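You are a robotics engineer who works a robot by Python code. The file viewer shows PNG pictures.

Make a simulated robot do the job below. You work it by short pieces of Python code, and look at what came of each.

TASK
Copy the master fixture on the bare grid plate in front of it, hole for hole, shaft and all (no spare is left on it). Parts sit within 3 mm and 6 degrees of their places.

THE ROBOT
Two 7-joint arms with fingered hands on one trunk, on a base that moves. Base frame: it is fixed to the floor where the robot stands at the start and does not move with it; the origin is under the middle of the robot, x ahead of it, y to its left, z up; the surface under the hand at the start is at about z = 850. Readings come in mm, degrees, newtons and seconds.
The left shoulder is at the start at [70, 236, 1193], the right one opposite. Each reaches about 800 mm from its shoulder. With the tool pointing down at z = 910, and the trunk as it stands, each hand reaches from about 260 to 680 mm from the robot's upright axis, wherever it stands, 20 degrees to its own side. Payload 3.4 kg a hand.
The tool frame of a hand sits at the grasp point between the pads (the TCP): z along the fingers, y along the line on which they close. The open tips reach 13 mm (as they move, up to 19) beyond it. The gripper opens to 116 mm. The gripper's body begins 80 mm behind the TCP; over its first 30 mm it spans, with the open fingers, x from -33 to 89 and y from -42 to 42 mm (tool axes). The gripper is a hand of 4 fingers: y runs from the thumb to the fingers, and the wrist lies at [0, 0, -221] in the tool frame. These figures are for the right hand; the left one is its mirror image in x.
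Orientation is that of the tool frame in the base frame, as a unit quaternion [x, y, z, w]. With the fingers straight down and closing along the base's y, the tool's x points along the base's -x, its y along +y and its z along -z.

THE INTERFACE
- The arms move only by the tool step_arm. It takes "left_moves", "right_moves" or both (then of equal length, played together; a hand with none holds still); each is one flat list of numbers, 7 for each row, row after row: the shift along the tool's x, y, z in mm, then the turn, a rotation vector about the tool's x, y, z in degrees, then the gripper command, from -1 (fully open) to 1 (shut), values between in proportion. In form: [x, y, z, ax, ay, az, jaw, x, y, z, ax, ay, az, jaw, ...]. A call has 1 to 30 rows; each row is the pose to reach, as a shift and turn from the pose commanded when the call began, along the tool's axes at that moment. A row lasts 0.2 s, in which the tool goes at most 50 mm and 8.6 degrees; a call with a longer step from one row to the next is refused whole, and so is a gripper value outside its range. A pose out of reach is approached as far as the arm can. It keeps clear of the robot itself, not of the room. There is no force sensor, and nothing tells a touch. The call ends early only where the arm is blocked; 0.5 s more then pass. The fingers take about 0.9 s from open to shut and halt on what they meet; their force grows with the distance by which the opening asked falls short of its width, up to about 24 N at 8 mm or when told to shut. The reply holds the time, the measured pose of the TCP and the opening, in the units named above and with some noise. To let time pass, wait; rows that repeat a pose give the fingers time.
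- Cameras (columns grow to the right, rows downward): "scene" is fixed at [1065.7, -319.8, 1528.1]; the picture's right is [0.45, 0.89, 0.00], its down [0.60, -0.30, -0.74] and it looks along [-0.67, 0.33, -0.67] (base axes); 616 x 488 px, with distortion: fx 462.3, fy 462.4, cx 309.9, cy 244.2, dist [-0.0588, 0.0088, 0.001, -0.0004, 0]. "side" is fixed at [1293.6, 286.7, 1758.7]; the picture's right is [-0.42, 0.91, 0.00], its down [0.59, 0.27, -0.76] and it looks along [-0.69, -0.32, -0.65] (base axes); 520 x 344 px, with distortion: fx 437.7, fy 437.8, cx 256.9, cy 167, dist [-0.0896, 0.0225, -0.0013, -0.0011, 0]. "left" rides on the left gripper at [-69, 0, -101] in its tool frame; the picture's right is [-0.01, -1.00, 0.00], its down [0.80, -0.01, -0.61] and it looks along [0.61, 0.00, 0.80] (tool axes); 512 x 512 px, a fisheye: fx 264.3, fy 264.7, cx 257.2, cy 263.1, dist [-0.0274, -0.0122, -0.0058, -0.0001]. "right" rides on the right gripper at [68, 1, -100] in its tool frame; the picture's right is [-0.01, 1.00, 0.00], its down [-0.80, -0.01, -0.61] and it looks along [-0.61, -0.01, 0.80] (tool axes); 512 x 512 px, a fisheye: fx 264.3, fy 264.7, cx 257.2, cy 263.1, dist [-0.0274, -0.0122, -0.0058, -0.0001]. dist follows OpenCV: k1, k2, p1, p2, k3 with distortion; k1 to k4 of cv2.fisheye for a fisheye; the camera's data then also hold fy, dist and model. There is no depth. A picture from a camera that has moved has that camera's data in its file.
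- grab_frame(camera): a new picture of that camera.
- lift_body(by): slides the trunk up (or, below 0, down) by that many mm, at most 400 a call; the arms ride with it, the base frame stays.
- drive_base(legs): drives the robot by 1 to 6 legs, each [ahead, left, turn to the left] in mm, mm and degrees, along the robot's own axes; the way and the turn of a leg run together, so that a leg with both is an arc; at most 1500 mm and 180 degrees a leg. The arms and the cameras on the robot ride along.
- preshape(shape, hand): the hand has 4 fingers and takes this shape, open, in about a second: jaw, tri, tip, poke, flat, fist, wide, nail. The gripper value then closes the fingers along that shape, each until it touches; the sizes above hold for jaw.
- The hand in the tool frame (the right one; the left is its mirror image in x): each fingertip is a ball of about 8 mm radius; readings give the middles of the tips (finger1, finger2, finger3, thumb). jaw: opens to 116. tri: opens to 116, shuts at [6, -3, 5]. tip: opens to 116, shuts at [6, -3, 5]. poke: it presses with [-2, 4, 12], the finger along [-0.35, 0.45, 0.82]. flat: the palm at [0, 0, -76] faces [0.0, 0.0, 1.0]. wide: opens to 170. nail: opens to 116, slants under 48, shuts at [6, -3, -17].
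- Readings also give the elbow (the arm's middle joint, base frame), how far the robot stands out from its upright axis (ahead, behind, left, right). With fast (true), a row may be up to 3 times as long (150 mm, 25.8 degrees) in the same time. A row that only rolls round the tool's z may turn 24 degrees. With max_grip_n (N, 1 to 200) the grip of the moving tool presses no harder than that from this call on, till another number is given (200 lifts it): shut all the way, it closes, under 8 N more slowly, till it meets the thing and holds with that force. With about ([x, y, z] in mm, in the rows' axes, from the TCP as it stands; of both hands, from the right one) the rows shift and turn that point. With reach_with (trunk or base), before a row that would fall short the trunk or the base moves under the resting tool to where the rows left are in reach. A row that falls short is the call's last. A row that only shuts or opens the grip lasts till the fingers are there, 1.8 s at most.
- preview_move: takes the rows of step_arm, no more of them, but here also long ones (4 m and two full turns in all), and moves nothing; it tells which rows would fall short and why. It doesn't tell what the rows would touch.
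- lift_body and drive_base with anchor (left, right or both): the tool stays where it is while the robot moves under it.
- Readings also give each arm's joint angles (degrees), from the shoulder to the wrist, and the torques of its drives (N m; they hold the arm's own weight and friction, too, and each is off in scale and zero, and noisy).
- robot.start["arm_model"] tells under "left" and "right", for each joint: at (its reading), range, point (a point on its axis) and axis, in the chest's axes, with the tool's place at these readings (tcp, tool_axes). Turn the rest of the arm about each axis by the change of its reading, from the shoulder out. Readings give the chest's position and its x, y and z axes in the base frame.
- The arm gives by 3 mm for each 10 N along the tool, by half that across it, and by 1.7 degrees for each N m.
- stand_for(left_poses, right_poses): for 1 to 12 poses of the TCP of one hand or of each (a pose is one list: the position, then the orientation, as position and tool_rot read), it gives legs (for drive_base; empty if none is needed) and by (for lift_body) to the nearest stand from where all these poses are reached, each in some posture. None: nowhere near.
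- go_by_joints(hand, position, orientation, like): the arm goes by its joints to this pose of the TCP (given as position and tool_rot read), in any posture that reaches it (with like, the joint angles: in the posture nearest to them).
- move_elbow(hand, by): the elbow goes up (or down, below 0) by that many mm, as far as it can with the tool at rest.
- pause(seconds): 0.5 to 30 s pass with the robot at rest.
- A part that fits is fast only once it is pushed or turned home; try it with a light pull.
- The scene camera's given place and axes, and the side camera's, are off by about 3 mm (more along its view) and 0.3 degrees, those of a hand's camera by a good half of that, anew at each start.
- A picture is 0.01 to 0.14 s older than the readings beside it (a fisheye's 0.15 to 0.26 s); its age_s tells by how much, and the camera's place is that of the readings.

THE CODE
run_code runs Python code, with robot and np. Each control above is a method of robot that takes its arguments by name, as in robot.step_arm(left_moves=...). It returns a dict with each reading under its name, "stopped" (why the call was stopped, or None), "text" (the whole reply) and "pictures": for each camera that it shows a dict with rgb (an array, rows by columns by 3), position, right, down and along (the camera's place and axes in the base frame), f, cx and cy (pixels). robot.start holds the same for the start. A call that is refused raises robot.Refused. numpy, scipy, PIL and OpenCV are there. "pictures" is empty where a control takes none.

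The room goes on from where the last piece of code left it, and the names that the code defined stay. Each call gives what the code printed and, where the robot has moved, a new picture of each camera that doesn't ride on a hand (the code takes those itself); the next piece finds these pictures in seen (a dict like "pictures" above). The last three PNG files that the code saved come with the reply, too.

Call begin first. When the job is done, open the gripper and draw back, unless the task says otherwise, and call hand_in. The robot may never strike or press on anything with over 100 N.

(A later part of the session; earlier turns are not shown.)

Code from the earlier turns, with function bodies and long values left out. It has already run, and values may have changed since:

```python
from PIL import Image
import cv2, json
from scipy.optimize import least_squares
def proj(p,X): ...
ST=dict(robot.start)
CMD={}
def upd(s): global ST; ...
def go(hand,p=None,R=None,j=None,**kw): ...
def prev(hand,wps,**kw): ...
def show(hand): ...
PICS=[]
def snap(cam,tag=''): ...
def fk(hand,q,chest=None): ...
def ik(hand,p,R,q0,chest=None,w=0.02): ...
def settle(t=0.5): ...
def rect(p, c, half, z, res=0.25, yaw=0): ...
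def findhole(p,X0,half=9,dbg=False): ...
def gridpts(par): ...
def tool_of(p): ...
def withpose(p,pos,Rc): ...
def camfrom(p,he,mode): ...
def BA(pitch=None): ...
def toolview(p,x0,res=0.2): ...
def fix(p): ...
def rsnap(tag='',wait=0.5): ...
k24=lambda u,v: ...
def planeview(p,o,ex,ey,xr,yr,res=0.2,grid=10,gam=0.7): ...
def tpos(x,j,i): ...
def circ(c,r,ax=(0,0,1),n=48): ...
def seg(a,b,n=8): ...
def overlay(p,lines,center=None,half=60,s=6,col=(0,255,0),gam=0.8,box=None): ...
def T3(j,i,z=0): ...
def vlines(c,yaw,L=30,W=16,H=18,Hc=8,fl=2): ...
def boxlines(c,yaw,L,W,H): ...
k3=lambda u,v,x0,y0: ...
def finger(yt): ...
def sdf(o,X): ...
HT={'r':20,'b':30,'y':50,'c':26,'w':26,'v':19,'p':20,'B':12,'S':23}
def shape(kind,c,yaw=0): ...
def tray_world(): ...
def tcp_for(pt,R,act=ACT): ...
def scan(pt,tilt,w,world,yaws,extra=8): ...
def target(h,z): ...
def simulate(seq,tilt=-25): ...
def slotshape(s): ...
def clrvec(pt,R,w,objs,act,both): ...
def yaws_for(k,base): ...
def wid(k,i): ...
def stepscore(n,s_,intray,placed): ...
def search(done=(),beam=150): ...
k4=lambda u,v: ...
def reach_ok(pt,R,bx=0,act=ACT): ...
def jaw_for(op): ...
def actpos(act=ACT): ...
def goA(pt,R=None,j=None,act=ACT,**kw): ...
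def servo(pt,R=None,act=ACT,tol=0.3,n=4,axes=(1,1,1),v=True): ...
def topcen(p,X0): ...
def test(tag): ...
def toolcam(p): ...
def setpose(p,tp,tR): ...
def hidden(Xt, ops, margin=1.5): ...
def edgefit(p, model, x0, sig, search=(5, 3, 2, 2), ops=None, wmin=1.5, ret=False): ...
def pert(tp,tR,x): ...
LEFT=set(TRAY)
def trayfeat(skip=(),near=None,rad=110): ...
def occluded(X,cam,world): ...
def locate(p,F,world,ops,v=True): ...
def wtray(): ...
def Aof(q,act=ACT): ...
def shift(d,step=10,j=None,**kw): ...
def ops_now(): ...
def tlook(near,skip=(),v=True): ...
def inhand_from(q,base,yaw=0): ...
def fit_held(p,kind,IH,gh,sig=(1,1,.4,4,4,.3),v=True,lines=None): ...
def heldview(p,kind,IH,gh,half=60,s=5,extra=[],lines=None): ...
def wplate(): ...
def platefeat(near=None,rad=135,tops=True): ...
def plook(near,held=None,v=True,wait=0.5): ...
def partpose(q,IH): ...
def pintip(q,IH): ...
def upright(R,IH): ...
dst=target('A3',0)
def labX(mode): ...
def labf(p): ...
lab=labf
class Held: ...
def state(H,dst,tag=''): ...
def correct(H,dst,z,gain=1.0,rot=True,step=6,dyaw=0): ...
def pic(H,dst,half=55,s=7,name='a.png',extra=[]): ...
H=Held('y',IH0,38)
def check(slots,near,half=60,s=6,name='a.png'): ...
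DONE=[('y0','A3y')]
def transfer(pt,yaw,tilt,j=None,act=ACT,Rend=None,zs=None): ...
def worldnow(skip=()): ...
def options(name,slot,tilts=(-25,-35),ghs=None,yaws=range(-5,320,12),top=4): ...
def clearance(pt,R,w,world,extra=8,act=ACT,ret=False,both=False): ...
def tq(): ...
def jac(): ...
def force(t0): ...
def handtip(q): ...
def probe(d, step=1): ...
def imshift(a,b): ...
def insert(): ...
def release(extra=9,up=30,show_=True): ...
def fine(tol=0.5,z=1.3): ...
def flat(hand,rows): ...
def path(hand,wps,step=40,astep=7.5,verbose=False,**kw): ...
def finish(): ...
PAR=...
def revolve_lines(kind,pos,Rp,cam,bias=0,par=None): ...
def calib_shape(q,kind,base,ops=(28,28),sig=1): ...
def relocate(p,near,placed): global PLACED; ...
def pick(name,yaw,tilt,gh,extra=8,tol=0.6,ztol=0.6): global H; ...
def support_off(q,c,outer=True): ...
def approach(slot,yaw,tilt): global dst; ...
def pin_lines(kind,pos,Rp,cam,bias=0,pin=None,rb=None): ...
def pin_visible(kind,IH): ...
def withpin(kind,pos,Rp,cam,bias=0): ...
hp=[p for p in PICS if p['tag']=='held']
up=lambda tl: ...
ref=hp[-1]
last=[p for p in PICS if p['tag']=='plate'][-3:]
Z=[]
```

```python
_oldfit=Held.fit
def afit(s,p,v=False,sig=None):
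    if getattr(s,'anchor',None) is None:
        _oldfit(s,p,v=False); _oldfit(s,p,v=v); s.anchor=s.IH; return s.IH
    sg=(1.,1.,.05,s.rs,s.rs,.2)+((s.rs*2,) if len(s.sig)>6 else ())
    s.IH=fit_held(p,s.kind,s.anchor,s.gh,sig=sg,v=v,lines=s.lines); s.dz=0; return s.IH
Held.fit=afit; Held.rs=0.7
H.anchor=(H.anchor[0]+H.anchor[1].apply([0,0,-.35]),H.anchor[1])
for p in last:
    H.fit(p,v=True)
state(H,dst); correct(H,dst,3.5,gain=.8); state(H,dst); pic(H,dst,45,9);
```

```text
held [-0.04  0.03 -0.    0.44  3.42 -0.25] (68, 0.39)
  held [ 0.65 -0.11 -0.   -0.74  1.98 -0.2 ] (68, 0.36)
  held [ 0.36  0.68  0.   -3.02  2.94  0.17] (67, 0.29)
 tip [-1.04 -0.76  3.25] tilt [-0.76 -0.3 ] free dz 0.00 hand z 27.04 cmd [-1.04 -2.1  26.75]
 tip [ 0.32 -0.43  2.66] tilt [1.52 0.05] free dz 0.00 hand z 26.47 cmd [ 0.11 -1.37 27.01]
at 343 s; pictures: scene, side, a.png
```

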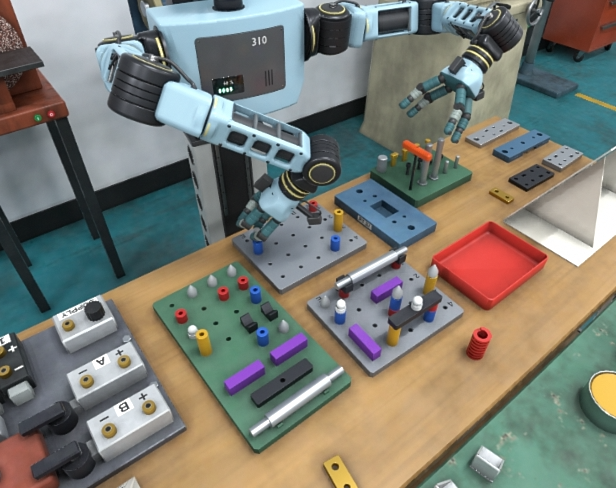

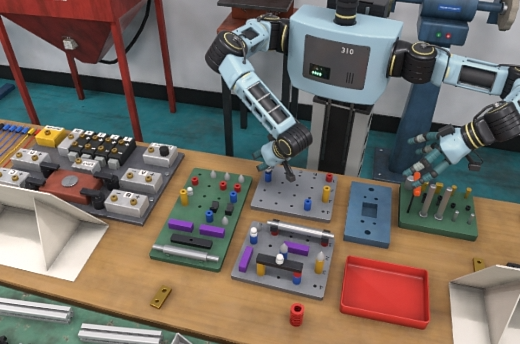

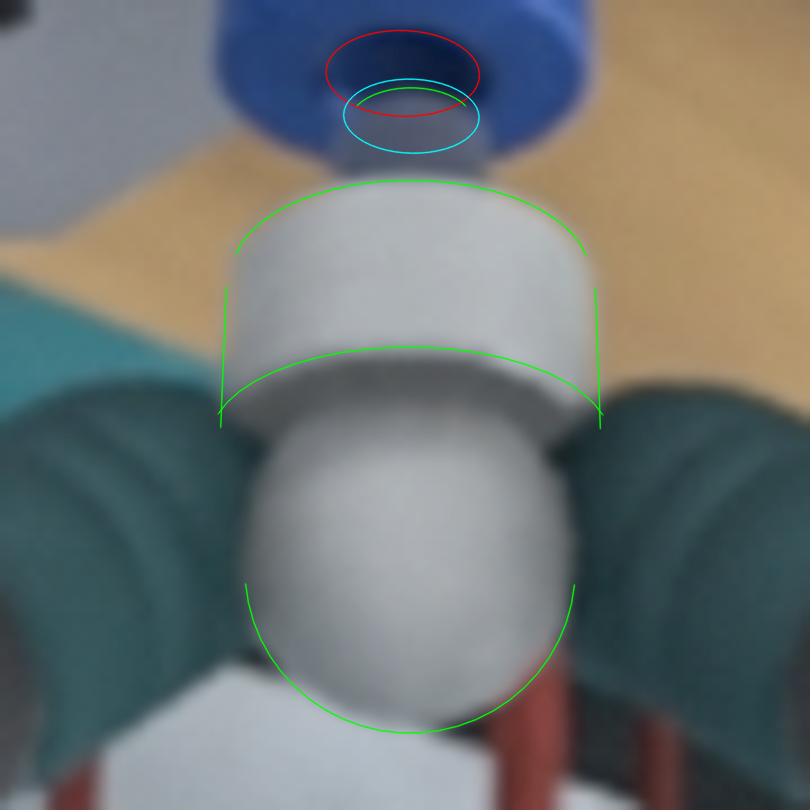

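```python
def edgefit(p,model,x0,sig,search=(5,3,2,2),ops=None,wmin=1.5,ret=False):
    q=toolcam(p); Lb=cv2.GaussianBlur(lab(p),(0,0),0.6); x=np.array(x0,float); x0=x.copy(); sig=np.array(sig,float)
    for sr in search:
        Ls=model(x); P_=np.vstack(Ls); uv=proj(q,P_); tg=np.vstack([np.gradient(proj(q,L),axis=0) for L in Ls]); tg/=np.linalg.norm(tg,axis=1)[:,None]+1e-9
        nr=np.c_[-tg[:,1],tg[:,0]]; ts=np.arange(-sr-.5,sr+.51,0.25)
        S=(uv[:,None]+ts[None,:,None]*nr[:,None]).astype(np.float32)
        V=cv2.remap(Lb,S[...,0],S[...,1],cv2.INTER_CUBIC); g=np.linalg.norm(V[:,4:]-V[:,:-4],axis=2); tt=ts[2:-2]
        gw=g*np.exp(-0.5*(tt/(sr*1.0))**2); k=gw.argmax(1)
        for _ in range(6):
            ii=np.arange(len(k)); k=np.clip(k,1,len(tt)-2); k=k+(g[ii,k+1]>g[ii,k]).astype(int)-((g[ii,k-1]>g[ii,k])&(g[ii,k+1]<=g[ii,k])).astype(int)
        ok=(k>0)&(k<len(tt)-1); k=np.clip(k,1,len(tt)-2); a,b,c=g[ii,k-1],g[ii,k],g[ii,k+1]
        off=tt[k]+0.25*np.clip(0.5*(a-c)/np.minimum(a-2*b+c,-1e-6),-1,1)
        w=np.clip(b/6,0,1)*(b>wmin)*ok*(np.hypot(uv[:,0]-256,uv[:,1]-256)<250)*(uv[:,1]<378)
        if ops is not None: w=w*~hidden(P_,ops)
        tgt=uv+off[:,None]*nr
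        def f(x):
            r=((proj(q,np.vstack(model(x)))-tgt)*nr).sum(1)/0.6
            return np.r_[0.8*w*np.sign(r)*np.sqrt(np.log1p(r*r)),(x-x0)/sig]
        x=least_squares(f,x,diff_step=None,x_scale=sig).x
    res=((proj(q,np.vstack(model(x)))-tgt)*nr).sum(1)[w>0]
    return x,(len(res),round(float(np.median(np.abs(res))),2) if len(res) else None)
def imshift(a,b):
    zc={'w':6,'c':8,'v':10}.get(H.kind,HT[H.kind]*0.9)
    c=proj(toolcam(a),H.IH[0]+H.IH[1].apply([0,0,zc]))[0]; u,v=int(c[0]),int(c[1]); hw=17
    A=a['rgb'][v-hw:v+hw,u-hw:u+hw].astype(np.float32); B=b['rgb'][v-hw-10:v+hw+10,u-hw-10:u+hw+10].astype(np.float32)
    A=cv2.resize(A,None,fx=4,fy=4,interpolation=cv2.INTER_CUBIC); B=cv2.resize(B,None,fx=4,fy=4,interpolation=cv2.INTER_CUBIC)
    r=cv2.matchTemplate(B,A,cv2.TM_CCOEFF_NORMED); k=np.unravel_index(r.argmax(),r.shape); return np.array([k[1]/4-10,k[0]/4-10])
H.anchor=H.IH; H.rs=0.3
fine(); ok=insert(); print(ok)
```

```text
tip [0.18 0.08 2.15] tilt [1.49 0.11] free dz 0.00 hand z 25.96 cmd [-0.12 -1.07 25.65]
  depth [ 0.97 -0.06 -2.29] force [0.27 0.   0.13] shift in hand px [0.   0.25]
  depth [ 0.88 -0.12 -4.13] force [ 0.03  0.13 -0.09] shift in hand px [0.25 0.  ]
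  depth [ 0.85 -0.2  -8.66] force [ 0.28 -0.04 -0.34] shift in hand px [-0.25  0.  ]
  depth [ 0.78  0.45 -9.57] force [ 0.51 -0.31  2.01] shift in hand px [0.   0.75]
  depth [ 0.65 -0.08 -9.94] force [-0.09  0.12  4.13] shift in hand px [-0.25  1.5 ]
  depth [  0.58   0.3  -10.41] force [ 0.33 -0.79  7.43] shift in hand px [0.   2.75]
True
at 353 s; pictures: scene, side, a.png
```

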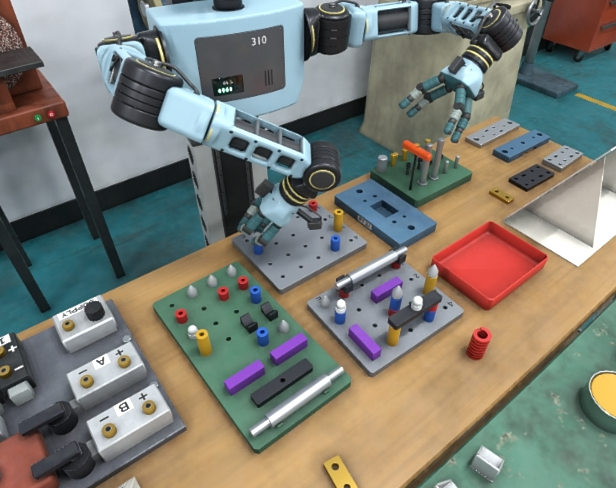

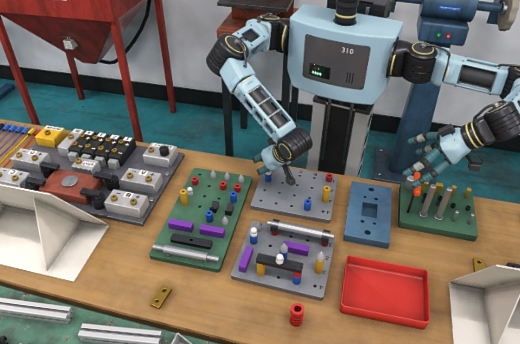

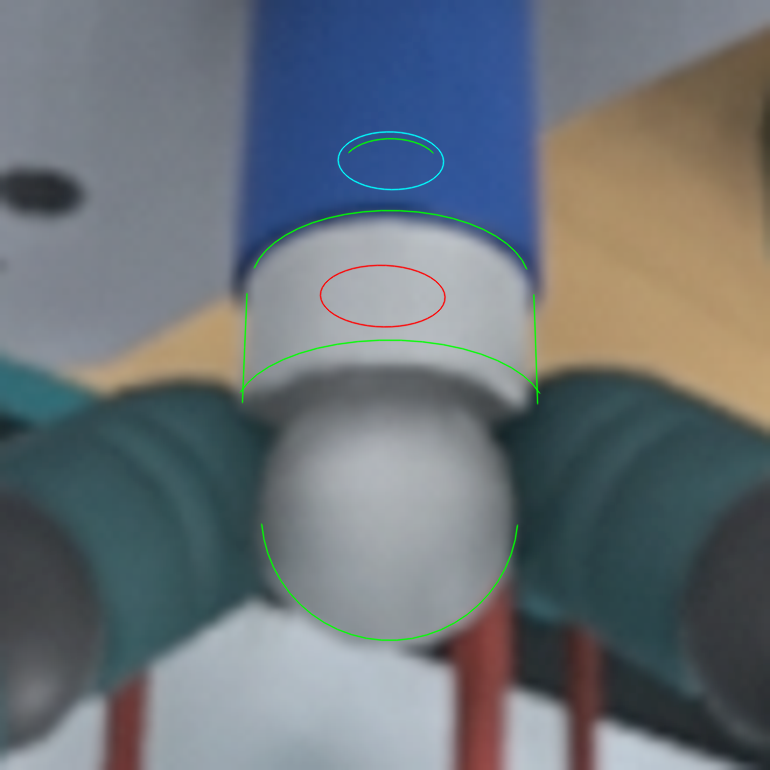

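```python
H.lines=None; shift([0,0,1]); release()
best=search(DONE,beam=300); print(best[0])
for n,s_,b in best[3]: print(n,s_,b[1],np.round(b[3:],1))
options('c2','E1c'); options('c2','A3c')
```

```text
locate 12 [ 0.38  0.38  0.87  0.01 -0.   -0.02  0.   -0.01] (89, 0.16)
  held [ 0.03 -0.15  0.61  0.19 -0.06 -0.11] (71, 0.17)
seat [ 0.04 -0.11  0.61]
1.6264174352322875
c2 E1c (-25, 10.3) [ 16.4  20.5 252.  192. ]
p1 BC2p (0, 13) [  2.9  29.1 101.7 100.5]
r1 D1r (-25, 14) [  8.3  17.5 252.  117. ]
r0 C3r (-35, 14) [  9.9  14.1 192.   -3. ]
r3 B4r (-25, 14) [ 15.   32.4 162.  312. ]
b3 C3b (-25, 24) [ 11.8  29.9  42.  207. ]
v1 A1v (-25, 11) [ 13.6  27.8 281.7 100.5]
p0 E34p (0, 13) [  2.9  25.8 281.7  10.5]
c3 A3c (-25, 10.3) [ 20.1  42.1  12.  162. ]
v0 D1v (-25, 11) [ 26.4  13.3  11.7 190.5]
S0 AD1S (0, 11) [  0.3  14.9 281.7 280.5]
y1 D4y (-25, 40) [ 34.   27.5  12.  297. ]
B0 C4B (0, 9.5) [ 95.1  13.2 101.7 100.5]
w1 C4w (-25, 13) [46.3 25.8 -3.  57. ]
c0 C3c (-25, 10.3) [ 28.5  20.5 102.  192. ]
c2 E1c -25 10.3 pick 259:18 247:14 271:12 319:10 235:8 283:7 307:7 163:7 175:6 31:6
c2 E1c -25 10.3 put  187:21(hid) 199:20(hid) 175:16 211:12 163:8 223:5 151:0 283:-2 91:-3 235:-3
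c2 E1c -35 10.3 pick 259:17 271:16 283:12 247:10 295:10 307:9 319:9 163:8 31:8 43:7
c2 E1c -35 10.3 put  187:17(hid) 199:14(hid) 175:9 211:6 163:1 223:-2 283:-2 103:-3 151:-5 91:-6
c2 A3c -25 10.3 pick 259:18 247:14 271:12 319:10 235:8 283:7 307:7 163:7 175:6 31:6
c2 A3c -25 10.3 put  151:54 139:54 163:51 127:50 175:47 115:47 187:44 103:43 319:42 307:41
c2 A3c -35 10.3 pick 259:17 271:16 283:12 247:10 295:10 307:9 319:9 163:8 31:8 43:7
c2 A3c -35 10.3 put  151:54 139:54 163:50 127:50 319:48 307:47 175:47 115:46 295:46 -5:46
at 358 s; pictures: scene, side, b.png
```

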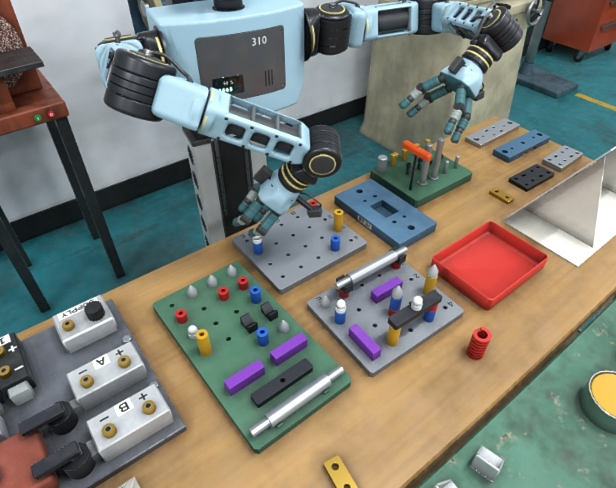

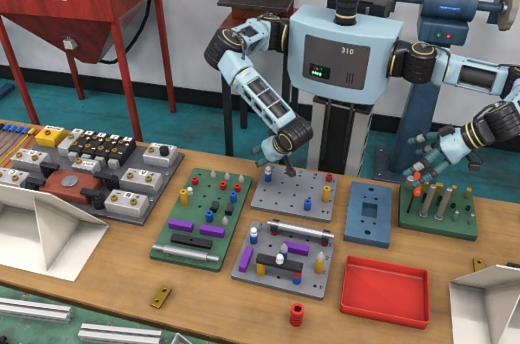

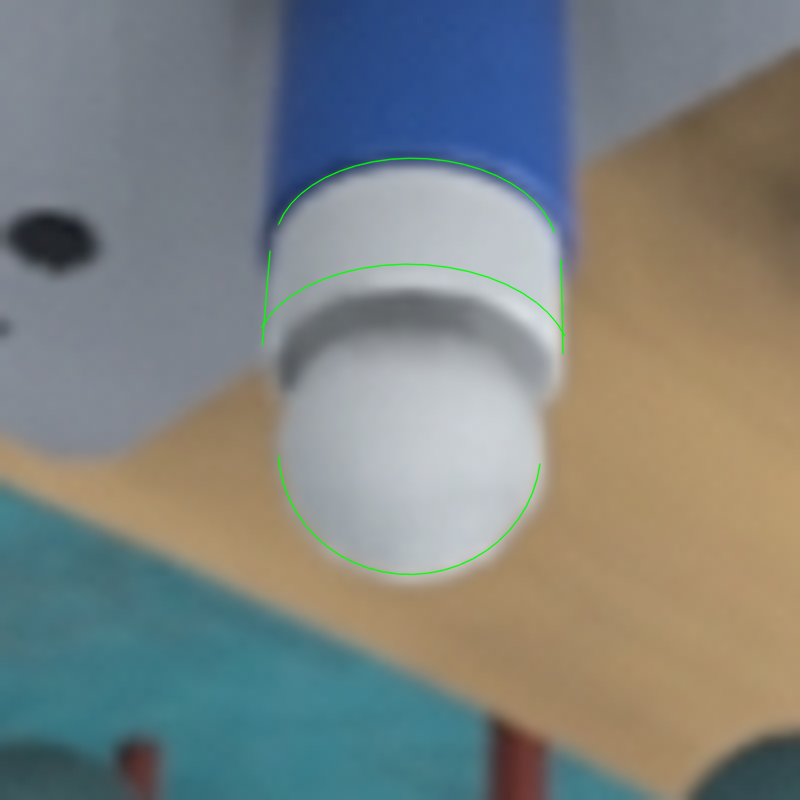

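```python
_rl=revolve_lines
def revolve_lines(kind,pos,Rp,cam,bias=0,par=None):
    L=_rl(kind,pos,Rp,cam,bias,par)
    if kind=='w': L=L[:1]+L[2:]
    return L
PAR['w']=dict(rb=8.6,rs=9.05,h=10,rr=9,zc=16.8,R=7.9)
Held.__init__.__defaults__=(None,(1.5,1.5,.06,1.5,1.5,.3))
pick('c2',258,-25,10.3,ztol=0.5)
```

```text
clearance (np.float64(18.6), 'r3')
  locate 10 [-0.32 -0.35  0.08  0.    0.    0.04 -0.17  0.38] (138, 0.25)
  above [-0.98 -0.32 22.26]
c {'rb': 8.25, 'rs': 8.87, 'ch': 12.63, 'zt': 25.48, 'rt': 1.4, 'rs2': 8.31} [-0.05  0.01] (63, 0.29)
  at [ 0.05 -0.48  1.49]
  at [-0.34 -0.44  1.06]
  at [ 0.11 -0.02  1.34]
  at [0.79 0.33 1.23]
c {'rb': 8.34, 'rs': 8.91, 'ch': 12.59, 'zt': 25.24, 'rt': 1.49, 'rs2': 8.25} [ 0.03 -0.03] (60, 0.26)
  gripped [0.26 1.22 0.85] [19.4, 14.6, 4.1] [17.4, -13.6, 4.6]
  held [ 0.01 -0.03 -0.   -0.14  0.07 -0.03] (49, 0.14)
  in hand [ 1.57  0.17 -0.05] free dz -0.25668208205635884 tilt [-0.76  1.79  0.01]
at 373 s; pictures: scene, side, c.png
```

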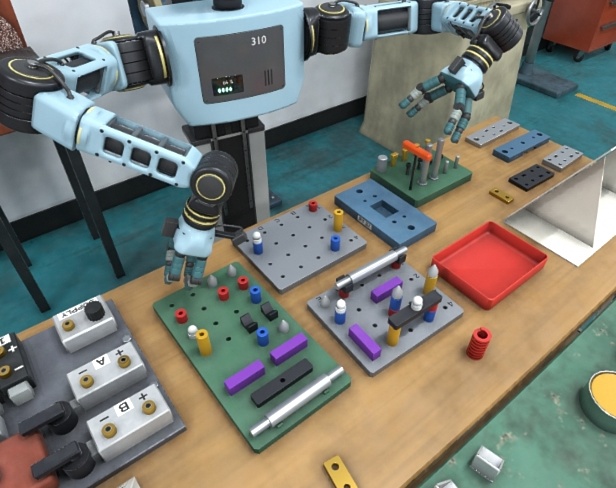

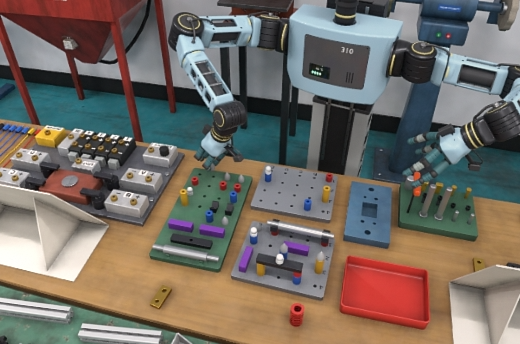

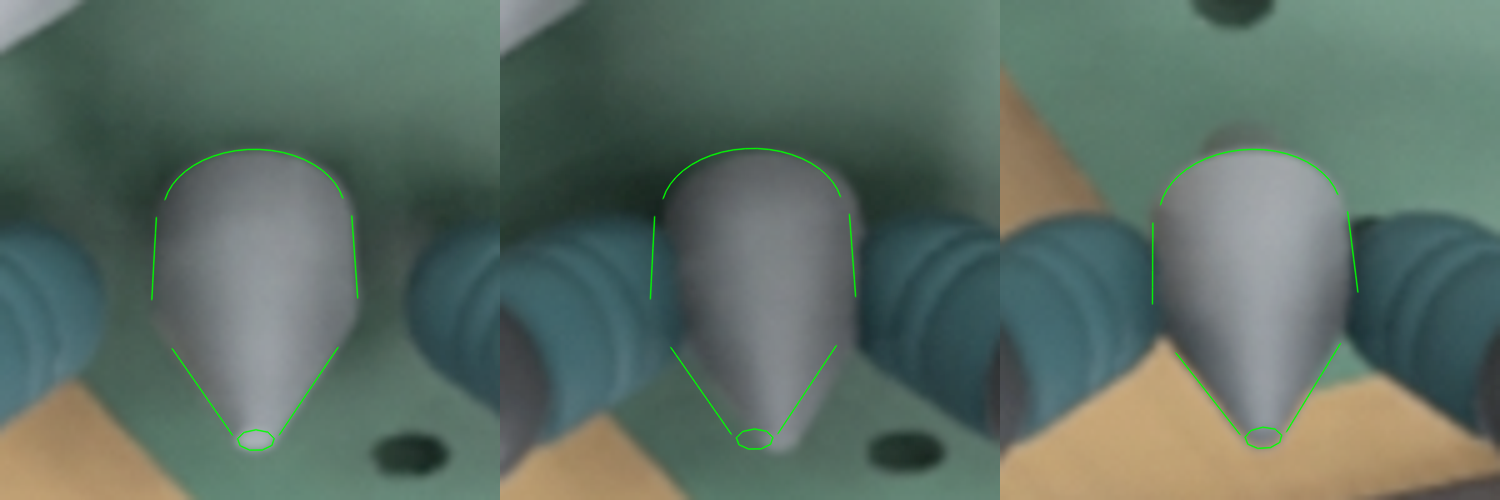

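```python
OPTS_c_gh=11.6
ref=[p for p in PICS if p['tag']=='held'][-1]
H.lines=withpin; H.anchor=None; H.fit(ref,v=True); print(H.g(),np.degrees((H.IH0[1].inv()*H.IH[1]).as_rotvec()))
Image.fromarray(heldview(ref,'c',H.IH,11,42,8,lines=withpin)).save('c.png')
H.rs=0.5
approach('E1c',172,-25)
```

```text
held [ 0.01 -0.05 -0.   -0.14 -0.04 -0.05] (57, 0.18)
[ 1.53  0.2  -0.05] [-0.47  1.89  0.  ]
clearance (np.float64(13.7), 'E2w')
 tip [ 0.77 -0.15 17.44] tilt [0.02 0.48] free dz 0.00 hand z 38.60 cmd [ 0.92  1.37 38.17]
 tip [ 0.47 -0.87  6.41] tilt [-0.01 -0.31] free dz 0.00 hand z 27.59 cmd [ 0.14  1.35 27.74]
 tip [-0.5  -0.12  3.55] tilt [0.09 0.05] free dz 0.00 hand z 24.73 cmd [-0.23  2.04 24.84]
at 381 s; pictures: scene, side, c.png, a.png
```

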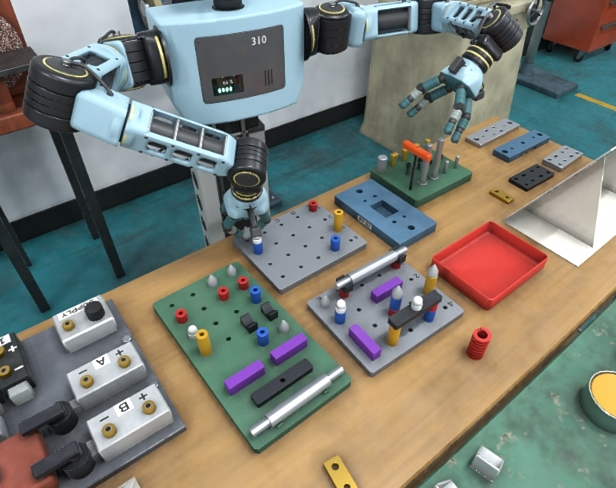

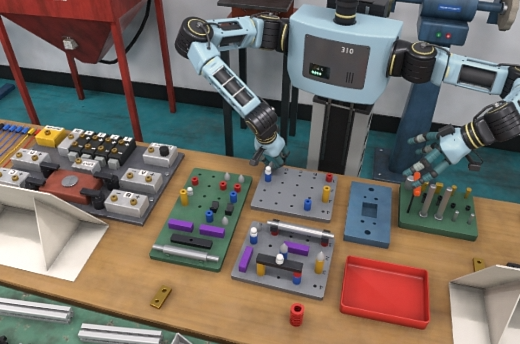

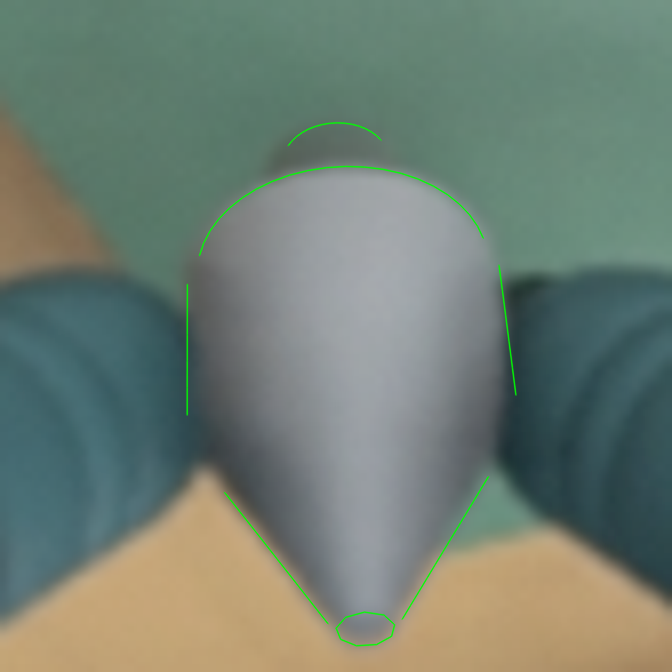

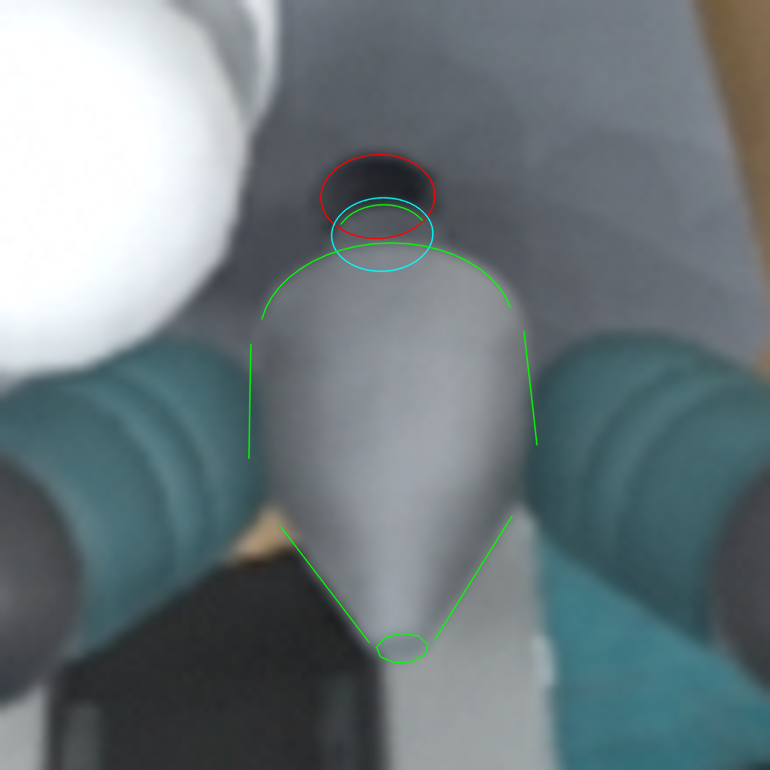

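```python
def finish(minz=-9.0):
    fine(); ok=insert()
    if ok and handtip(H.q)[2]<minz:
        if H.lines is withpin: H.lines=None
        shift([0,0,0.7]); release()
    else: print('not released')
finish()
options('r1','D1r'); options('r3','D1r'); options('c1','A3c',ghs=[11.6])
```

```text
tip [ 0.2  -0.16  1.26] tilt [0.09 0.08] free dz 0.00 hand z 22.44 cmd [ 0.11  2.13 22.59]
  depth [ 0.31  0.1  -1.3 ] force [0.03 0.01 0.46] shift in hand px [0.  1.5]
  depth [ 0.13 -0.   -3.07] force [ 0.22 -0.14  0.67] shift in hand px [-1.   2.5]
BLOCKED?
not released
r1 D1r -25 14 pick 259:8 319:8 43:6 247:5 271:5 31:4 307:2 283:2 139:2 127:2
r1 D1r -25 14 put  127:18 163:18 175:17 151:17 139:17 115:16 319:10 187:9 103:8 307:8
r1 D1r -35 14 pick 43:9 259:8 247:8 55:8 31:6 115:5 127:5 271:5 175:4 319:4
r1 D1r -35 14 put  307:12 235:11 127:11 163:11 151:10(hid) 139:10(hid) 283:9 295:8 247:8 271:8
r3 D1r -25 14 pick 163:16 223:14 211:12 199:12 187:12 175:12 151:10 235:9 307:8 79:7
r3 D1r -25 14 put  127:18 163:18 175:17 151:17 139:17 115:16 319:10 187:9 103:8 307:8
r3 D1r -35 14 pick 223:11 163:10 307:9 151:7 235:5 319:5 295:5 7:4 19:4 -5:3
r3 D1r -35 14 put  307:12 235:11 127:11 163:11 151:10(hid) 139:10(hid) 283:9 295:8 247:8 271:8
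c1 A3c -25 11.6 pick 307:8 235:8 163:8 175:6 223:4 187:3 295:3 247:2 319:1 151:1
c1 A3c -25 11.6 put  151:54 139:54 163:52 127:51 175:48 115:48 187:44 103:44 319:43 307:42
c1 A3c -35 11.6 pick 163:9 175:7 319:6 43:5 31:5 235:4 151:4 187:3 91:3 295:3
c1 A3c -35 11.6 put  151:54 139:54 163:51 127:51 319:50 307:48 295:48 175:48 -5:48 115:47
at 386 s; pictures: scene, side, a.png
```

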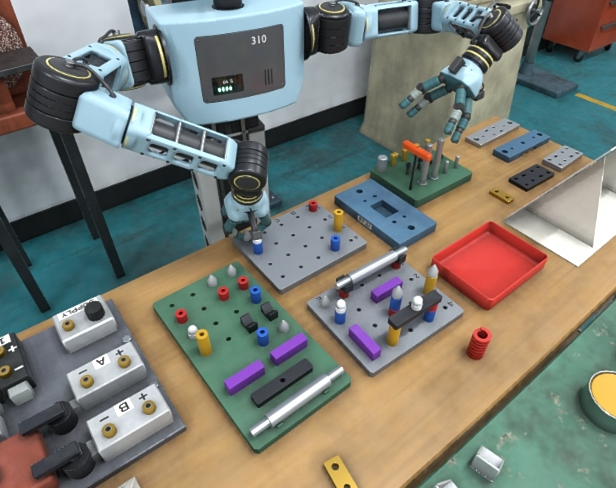

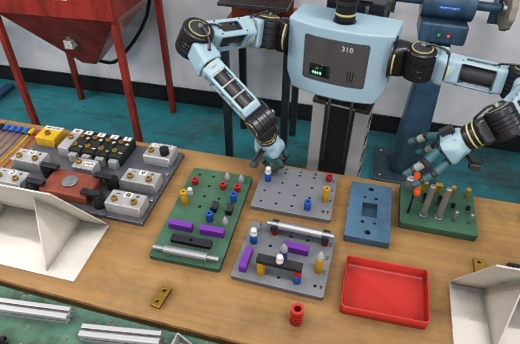

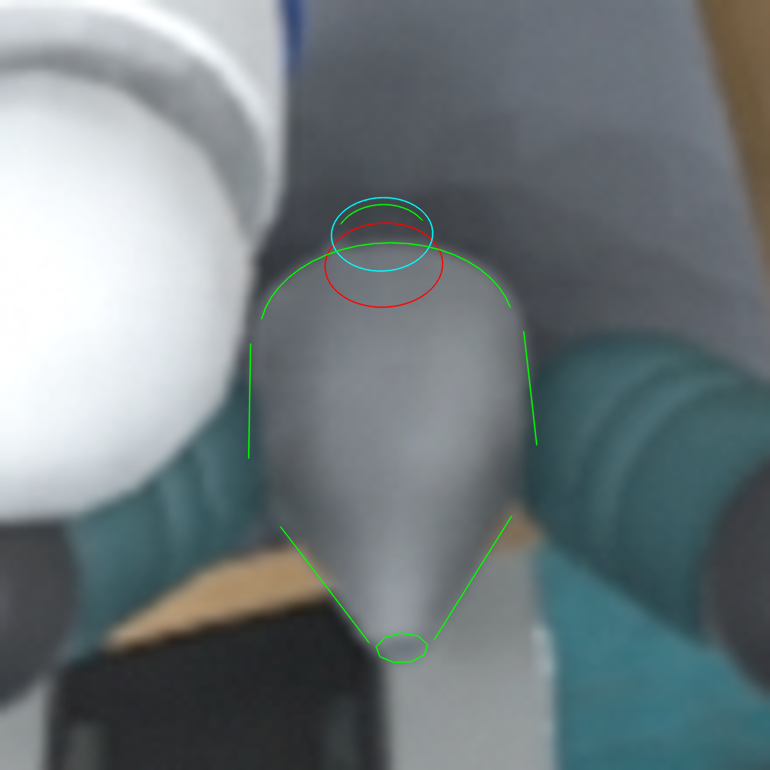

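```python
def home():
    t,F,sh=probe(4,2)
    for i in range(4):
        if F[2]>4 or t[2]<-11.0: break
        t,F,sh=probe(min(max(10.3+t[2],1.0),3),1.5)
    pic(H,dst); return t
def insert():
    H.t0=tq(); H.ref=H.q; z0=H.tip[2]
    t,F,sh=probe(z0+1.5); t,F,sh=probe(2)
    if t[2]>-2.0 or (sh[1]>2.5 and H.kind!='c') or F[2]>3.5: print('BLOCKED?'); pic(H,dst); return False
    home(); return True
t=home()
if t[2]<-9: H.lines=None; shift([0,0,0.7]); release()
```

```text
depth [ 0.38  0.2  -7.73] force [ 0.16 -0.3   0.15] shift in hand px [-1.25  4.25]
  depth [-0.32  0.3  -8.76] force [ 0.97 -0.26  2.8 ] shift in hand px [-1.25  4.25]
  depth [-0.13  0.69 -9.32] force [1.69 0.16 7.12] shift in hand px [-1.25  5.5 ]
  locate 7 [ 0.8   0.83  1.61  0.01 -0.01  0.01  0.   -0.01] (74, 0.16)
  held [-0.11 -0.37  0.19  0.12 -0.04  0.09] (66, 0.24)
seat [-0.1  -0.35  0.19]
at 395 s; pictures: scene, side, a.png, b.png
```

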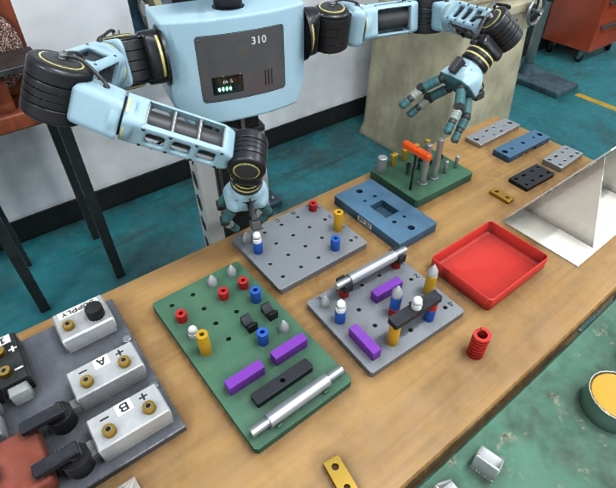

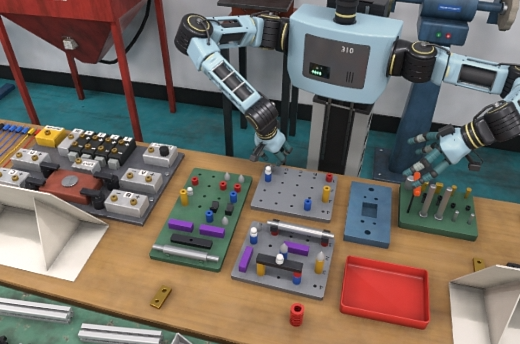

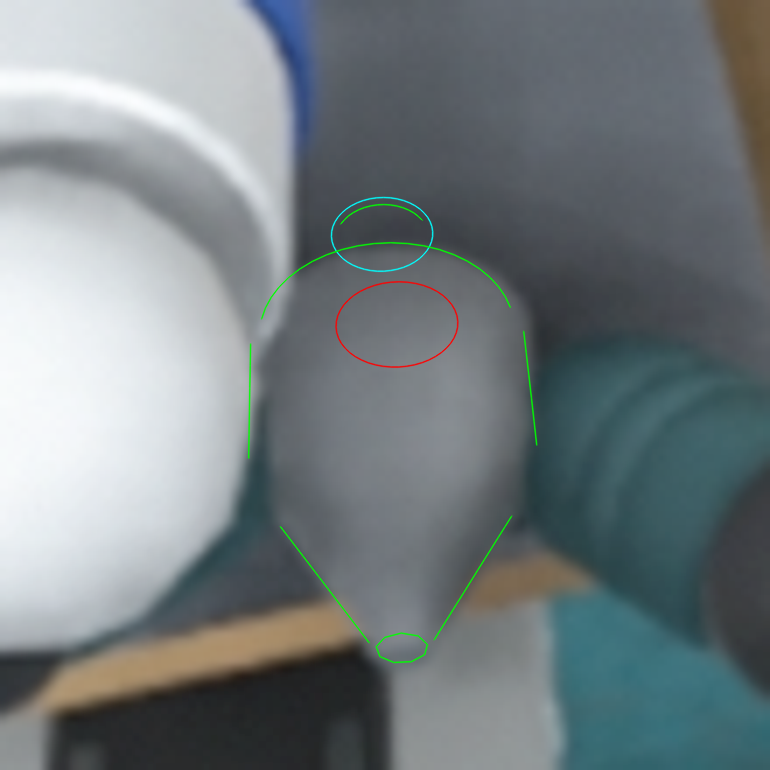

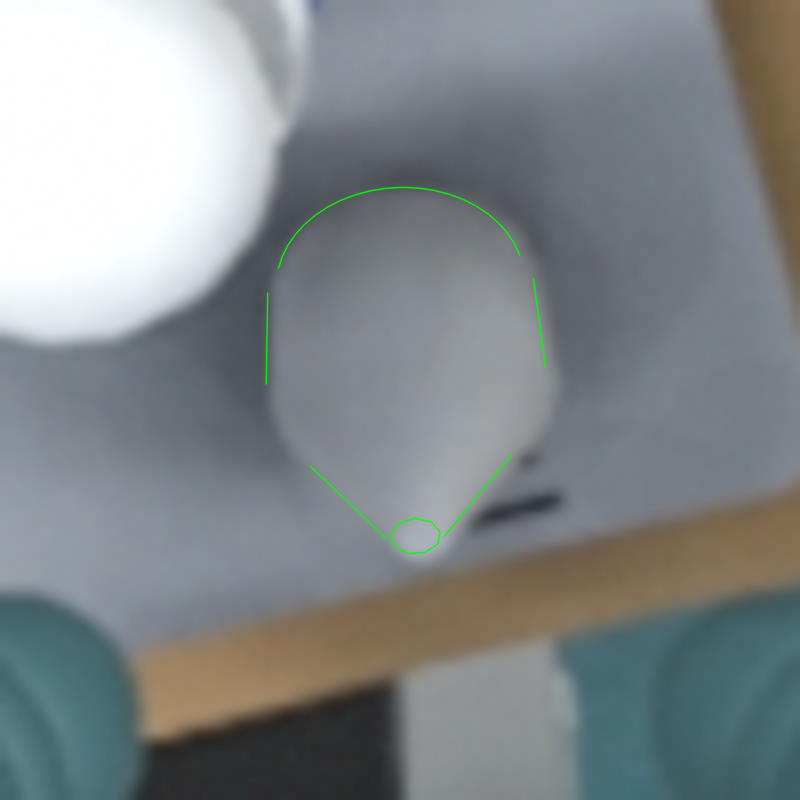

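```python
pick('r3',165,-25,13.5)
approach('D1r',168,-25)
```

```text
clearance (np.float64(15.7), 'y1')
  locate 11 [ 1.96 -0.03 -0.13 -0.06 -0.06  0.02 -0.02  0.29] (160, 0.23)
  above [-1.84 -1.31 11.62]
  at [-1.13  0.55  0.89]
  at [-0.38  0.09  0.39]
  gripped [-0.09 -0.39  0.45] [18.6, 16.3, 3.9] [19.5, -15.5, 4.0]
  held [-0.06  0.   -0.01 -0.01  0.26  0.07] (72, 0.28)
  in hand [ 1.7  -1.24 -0.17] free dz -1.3667395334465526 tilt [ 1.58  4.46 -0.01]
clearance (np.float64(2.1), 'E1c')
 tip [ 1.82 -1.6  16.9 ] tilt [-0.71  0.15] free dz 0.00 hand z 40.85 cmd [-1.86  0.78 40.95]
 tip [0.61 0.64 7.63] tilt [0.51 0.14] free dz 0.00 hand z 31.64 cmd [-3.38  2.32 31.1 ]
 tip [-0.08 -0.34  2.76] tilt [ 0.66 -0.02] free dz 0.00 hand z 26.77 cmd [-3.87  1.81 26.97]
at 416 s; pictures: scene, side, c.png, a.png
```

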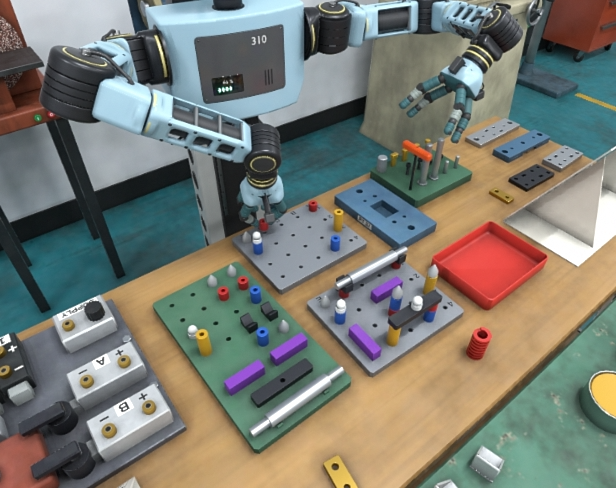

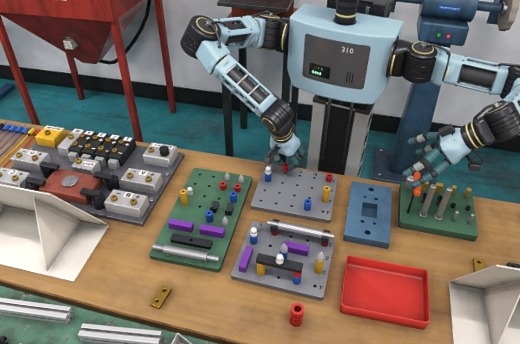

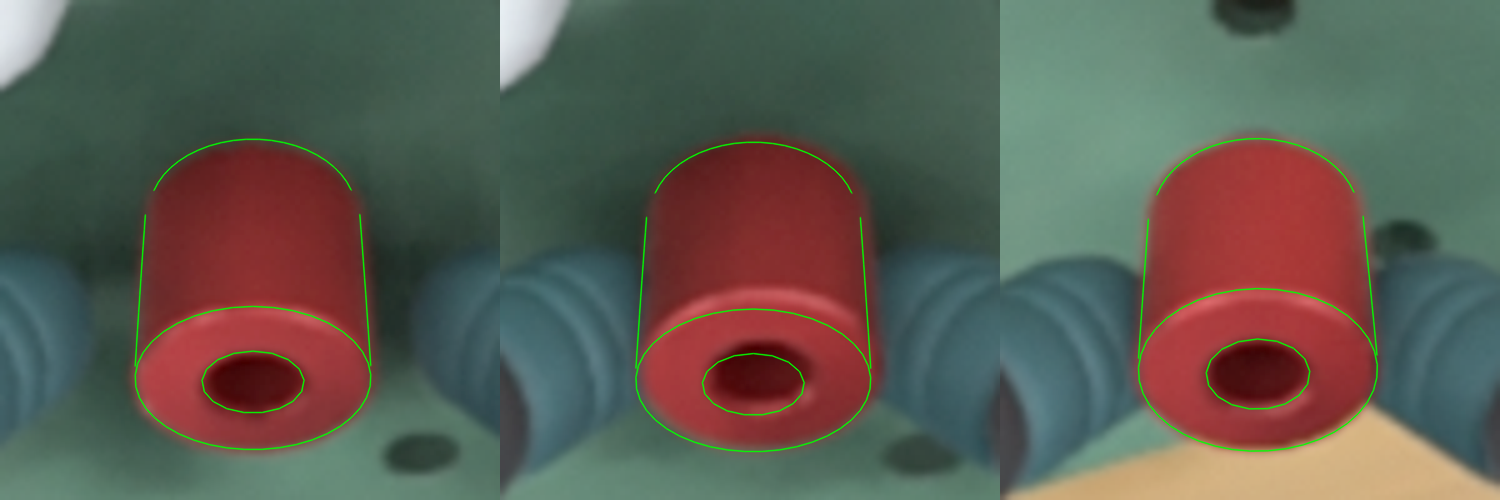

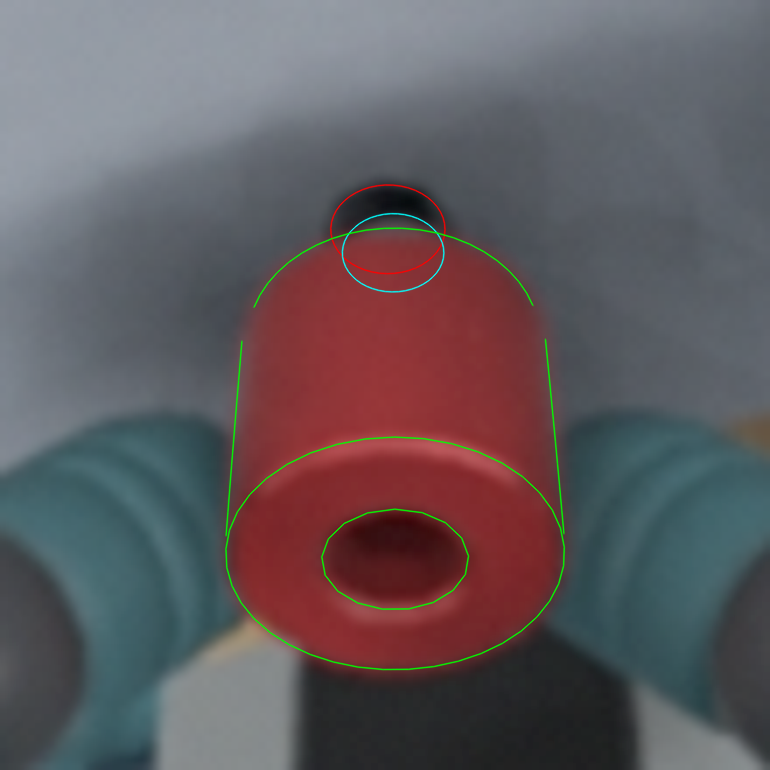

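```python
def finish(minz=-9.0,extra=9):
    fine(); ok=insert()
    if ok and handtip(H.q)[2]<minz:
        if H.lines is withpin: H.lines=None
        shift([0,0,0.7]); release(extra=extra)
    else: print('not released')
print(clearance(dst+[0,0,14],CMD['right'][1],20,worldnow(),extra=5))
finish(extra=5)
best=search(DONE,beam=300); print(best[0])
for n,s_,b in best[3]: print(n,s_,b[1],np.round(b[3:],1))
```

```text
(np.float64(4.1), 'E1c')
 tip [-0.4   0.04  1.36] tilt [ 0.65 -0.26] free dz 0.00 hand z 25.37 cmd [-3.82  2.04 25.5 ]
  depth [ 0.14  0.47 -0.52] force [ 0.04 -0.09  0.1 ] shift in hand px [ 0.5  -0.25]
  depth [-0.29  0.95 -2.98] force [-0.22 -0.28  0.26] shift in hand px [0.5  0.25]
  depth [-0.08  1.15 -7.8 ] force [ 0.03 -0.52  0.23] shift in hand px [ 0.75 -0.25]
  depth [ 0.1   1.22 -9.5 ] force [-0.03 -0.7  -0.02] shift in hand px [ 0.75 -0.75]
  depth [ -0.2    1.16 -10.08] force [-0.54 -1.57  2.02] shift in hand px [ 1.75 -0.25]
  depth [ -0.75   0.76 -10.7 ] force [-1.23  0.14  3.9 ] shift in hand px [ 0.5  -0.25]
  depth [ -0.52   0.81 -11.27] force [-1.71 -0.47  6.74] shift in hand px [0.75 1.  ]
  locate 10 [-0.19 -1.04  0.94 -0.01 -0.   -0.    0.    0.08] (99, 0.19)
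  held [-0.28  0.34 -0.7   0.17  0.47  0.12] (100, 0.3)
seat [-0.36  0.37 -0.7 ]
1.6227904973534963
p1 BC2p (0, 13) [  2.9  29.1 101.7 100.5]
r1 C3r (-35, 14) [ 10.   14.1 252.   -3. ]
r0 B4r (-35, 14) [  9.9  32.4 192.  312. ]
b3 C3b (-25, 24) [ 11.8  29.9  42.  207. ]
p0 E34p (0, 13) [  2.9  25.8 281.7  10.5]
y1 D4y (-25, 40) [ 34.   27.5  12.  297. ]
v1 A1v (-25, 11) [ 13.6  27.8 281.7 100.5]
c3 A3c (-25, 10.3) [ 20.1  42.1  12.  162. ]
v0 D1v (-25, 11) [ 26.4  13.3  11.7 190.5]
S0 AD1S (0, 11) [  0.3  14.9 281.7 280.5]
B0 C4B (0, 9.5) [ 95.1  13.2 101.7 100.5]
w1 C4w (-25, 13) [46.3 25.8 -3.  57. ]
c0 C3c (-25, 10.3) [ 28.5  20.5 102.  192. ]
at 432 s; pictures: scene, side, a.png, b.png
```

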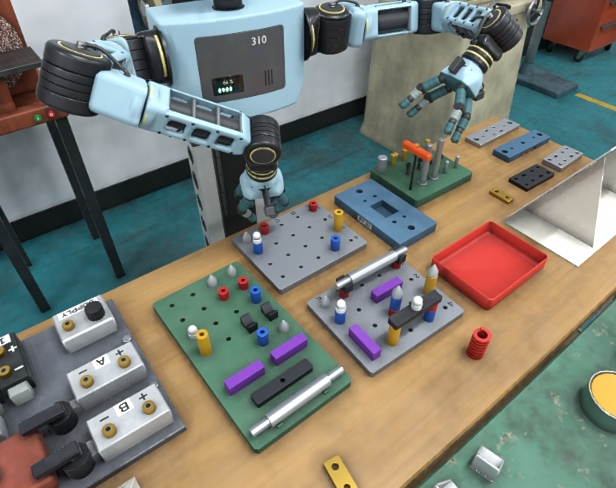

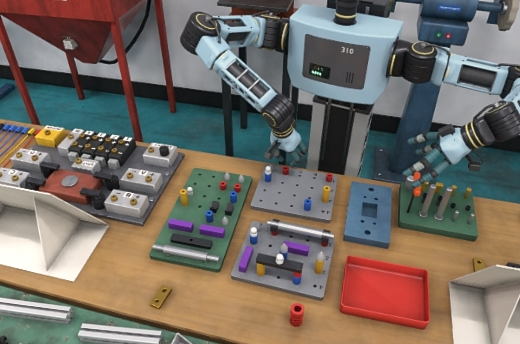

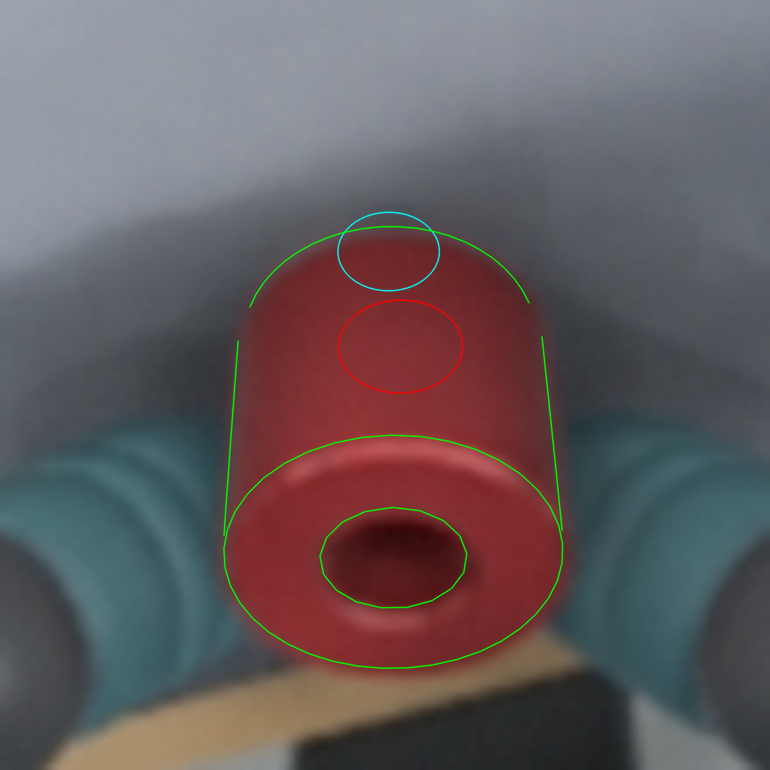

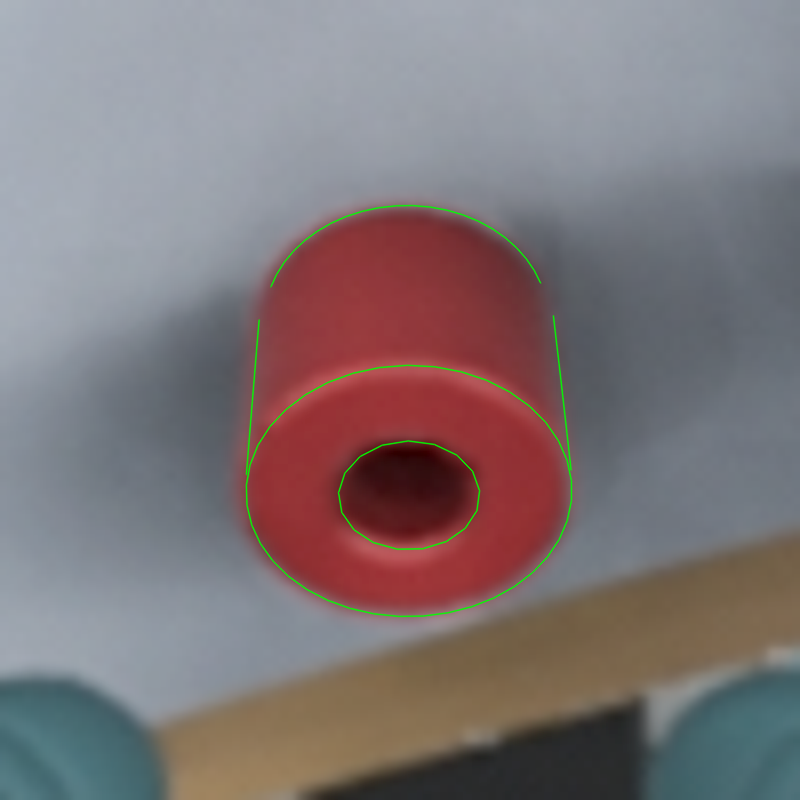

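```python
options('c1','A3c',ghs=[11.8]); options('r1','B4r'); LEFT.discard('c1'); print('without c1'); options('r1','B4r'); LEFT.add('c1')
```

```text
c1 A3c -25 11.8 pick 307:8 235:8 163:8 175:6 223:4 187:3 295:3 247:2 319:2 151:1
c1 A3c -25 11.8 put  151:55 139:54 163:52 127:51 175:48 115:48 187:44 103:44 319:43 307:42
c1 A3c -35 11.8 pick 163:10 175:7 319:6 43:5 31:5 235:4 151:4 187:4 91:3 295:3
c1 A3c -35 11.8 put  151:55 139:54 163:51 127:51 319:50 307:49 -5:48 295:48 175:48 115:47
r1 B4r -25 14 pick 259:8 319:8 43:6 247:5 271:5 31:4 307:2 283:2 139:2 127:2
r1 B4r -25 14 put  319:42 307:36 -5:30 295:29 7:23 283:23 79:20 67:20 19:18 271:18
r1 B4r -35 14 pick 43:9 259:8 247:8 55:8 31:6 115:5 127:5 271:5 175:4 319:4
r1 B4r -35 14 put  319:37 307:31 -5:25 295:24 79:22 67:21 151:19 139:19 7:19 283:18
without c1
r1 B4r -25 14 pick 271:18 259:16 283:15 247:12 295:10 319:8 307:7 235:7 163:7 43:6
r1 B4r -25 14 put  319:42 307:36 -5:30 295:29 7:23 283:23 79:20 67:20 19:18 271:18
r1 B4r -35 14 pick 271:13 259:12 247:10 43:9 283:9 319:8 103:8 115:8 79:8 67:8
r1 B4r -35 14 put  319:37 307:31 -5:25 295:24 79:22 67:21 151:19 139:19 7:19 283:18
at 432 s; pictures: none, as the robot has not moved
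```

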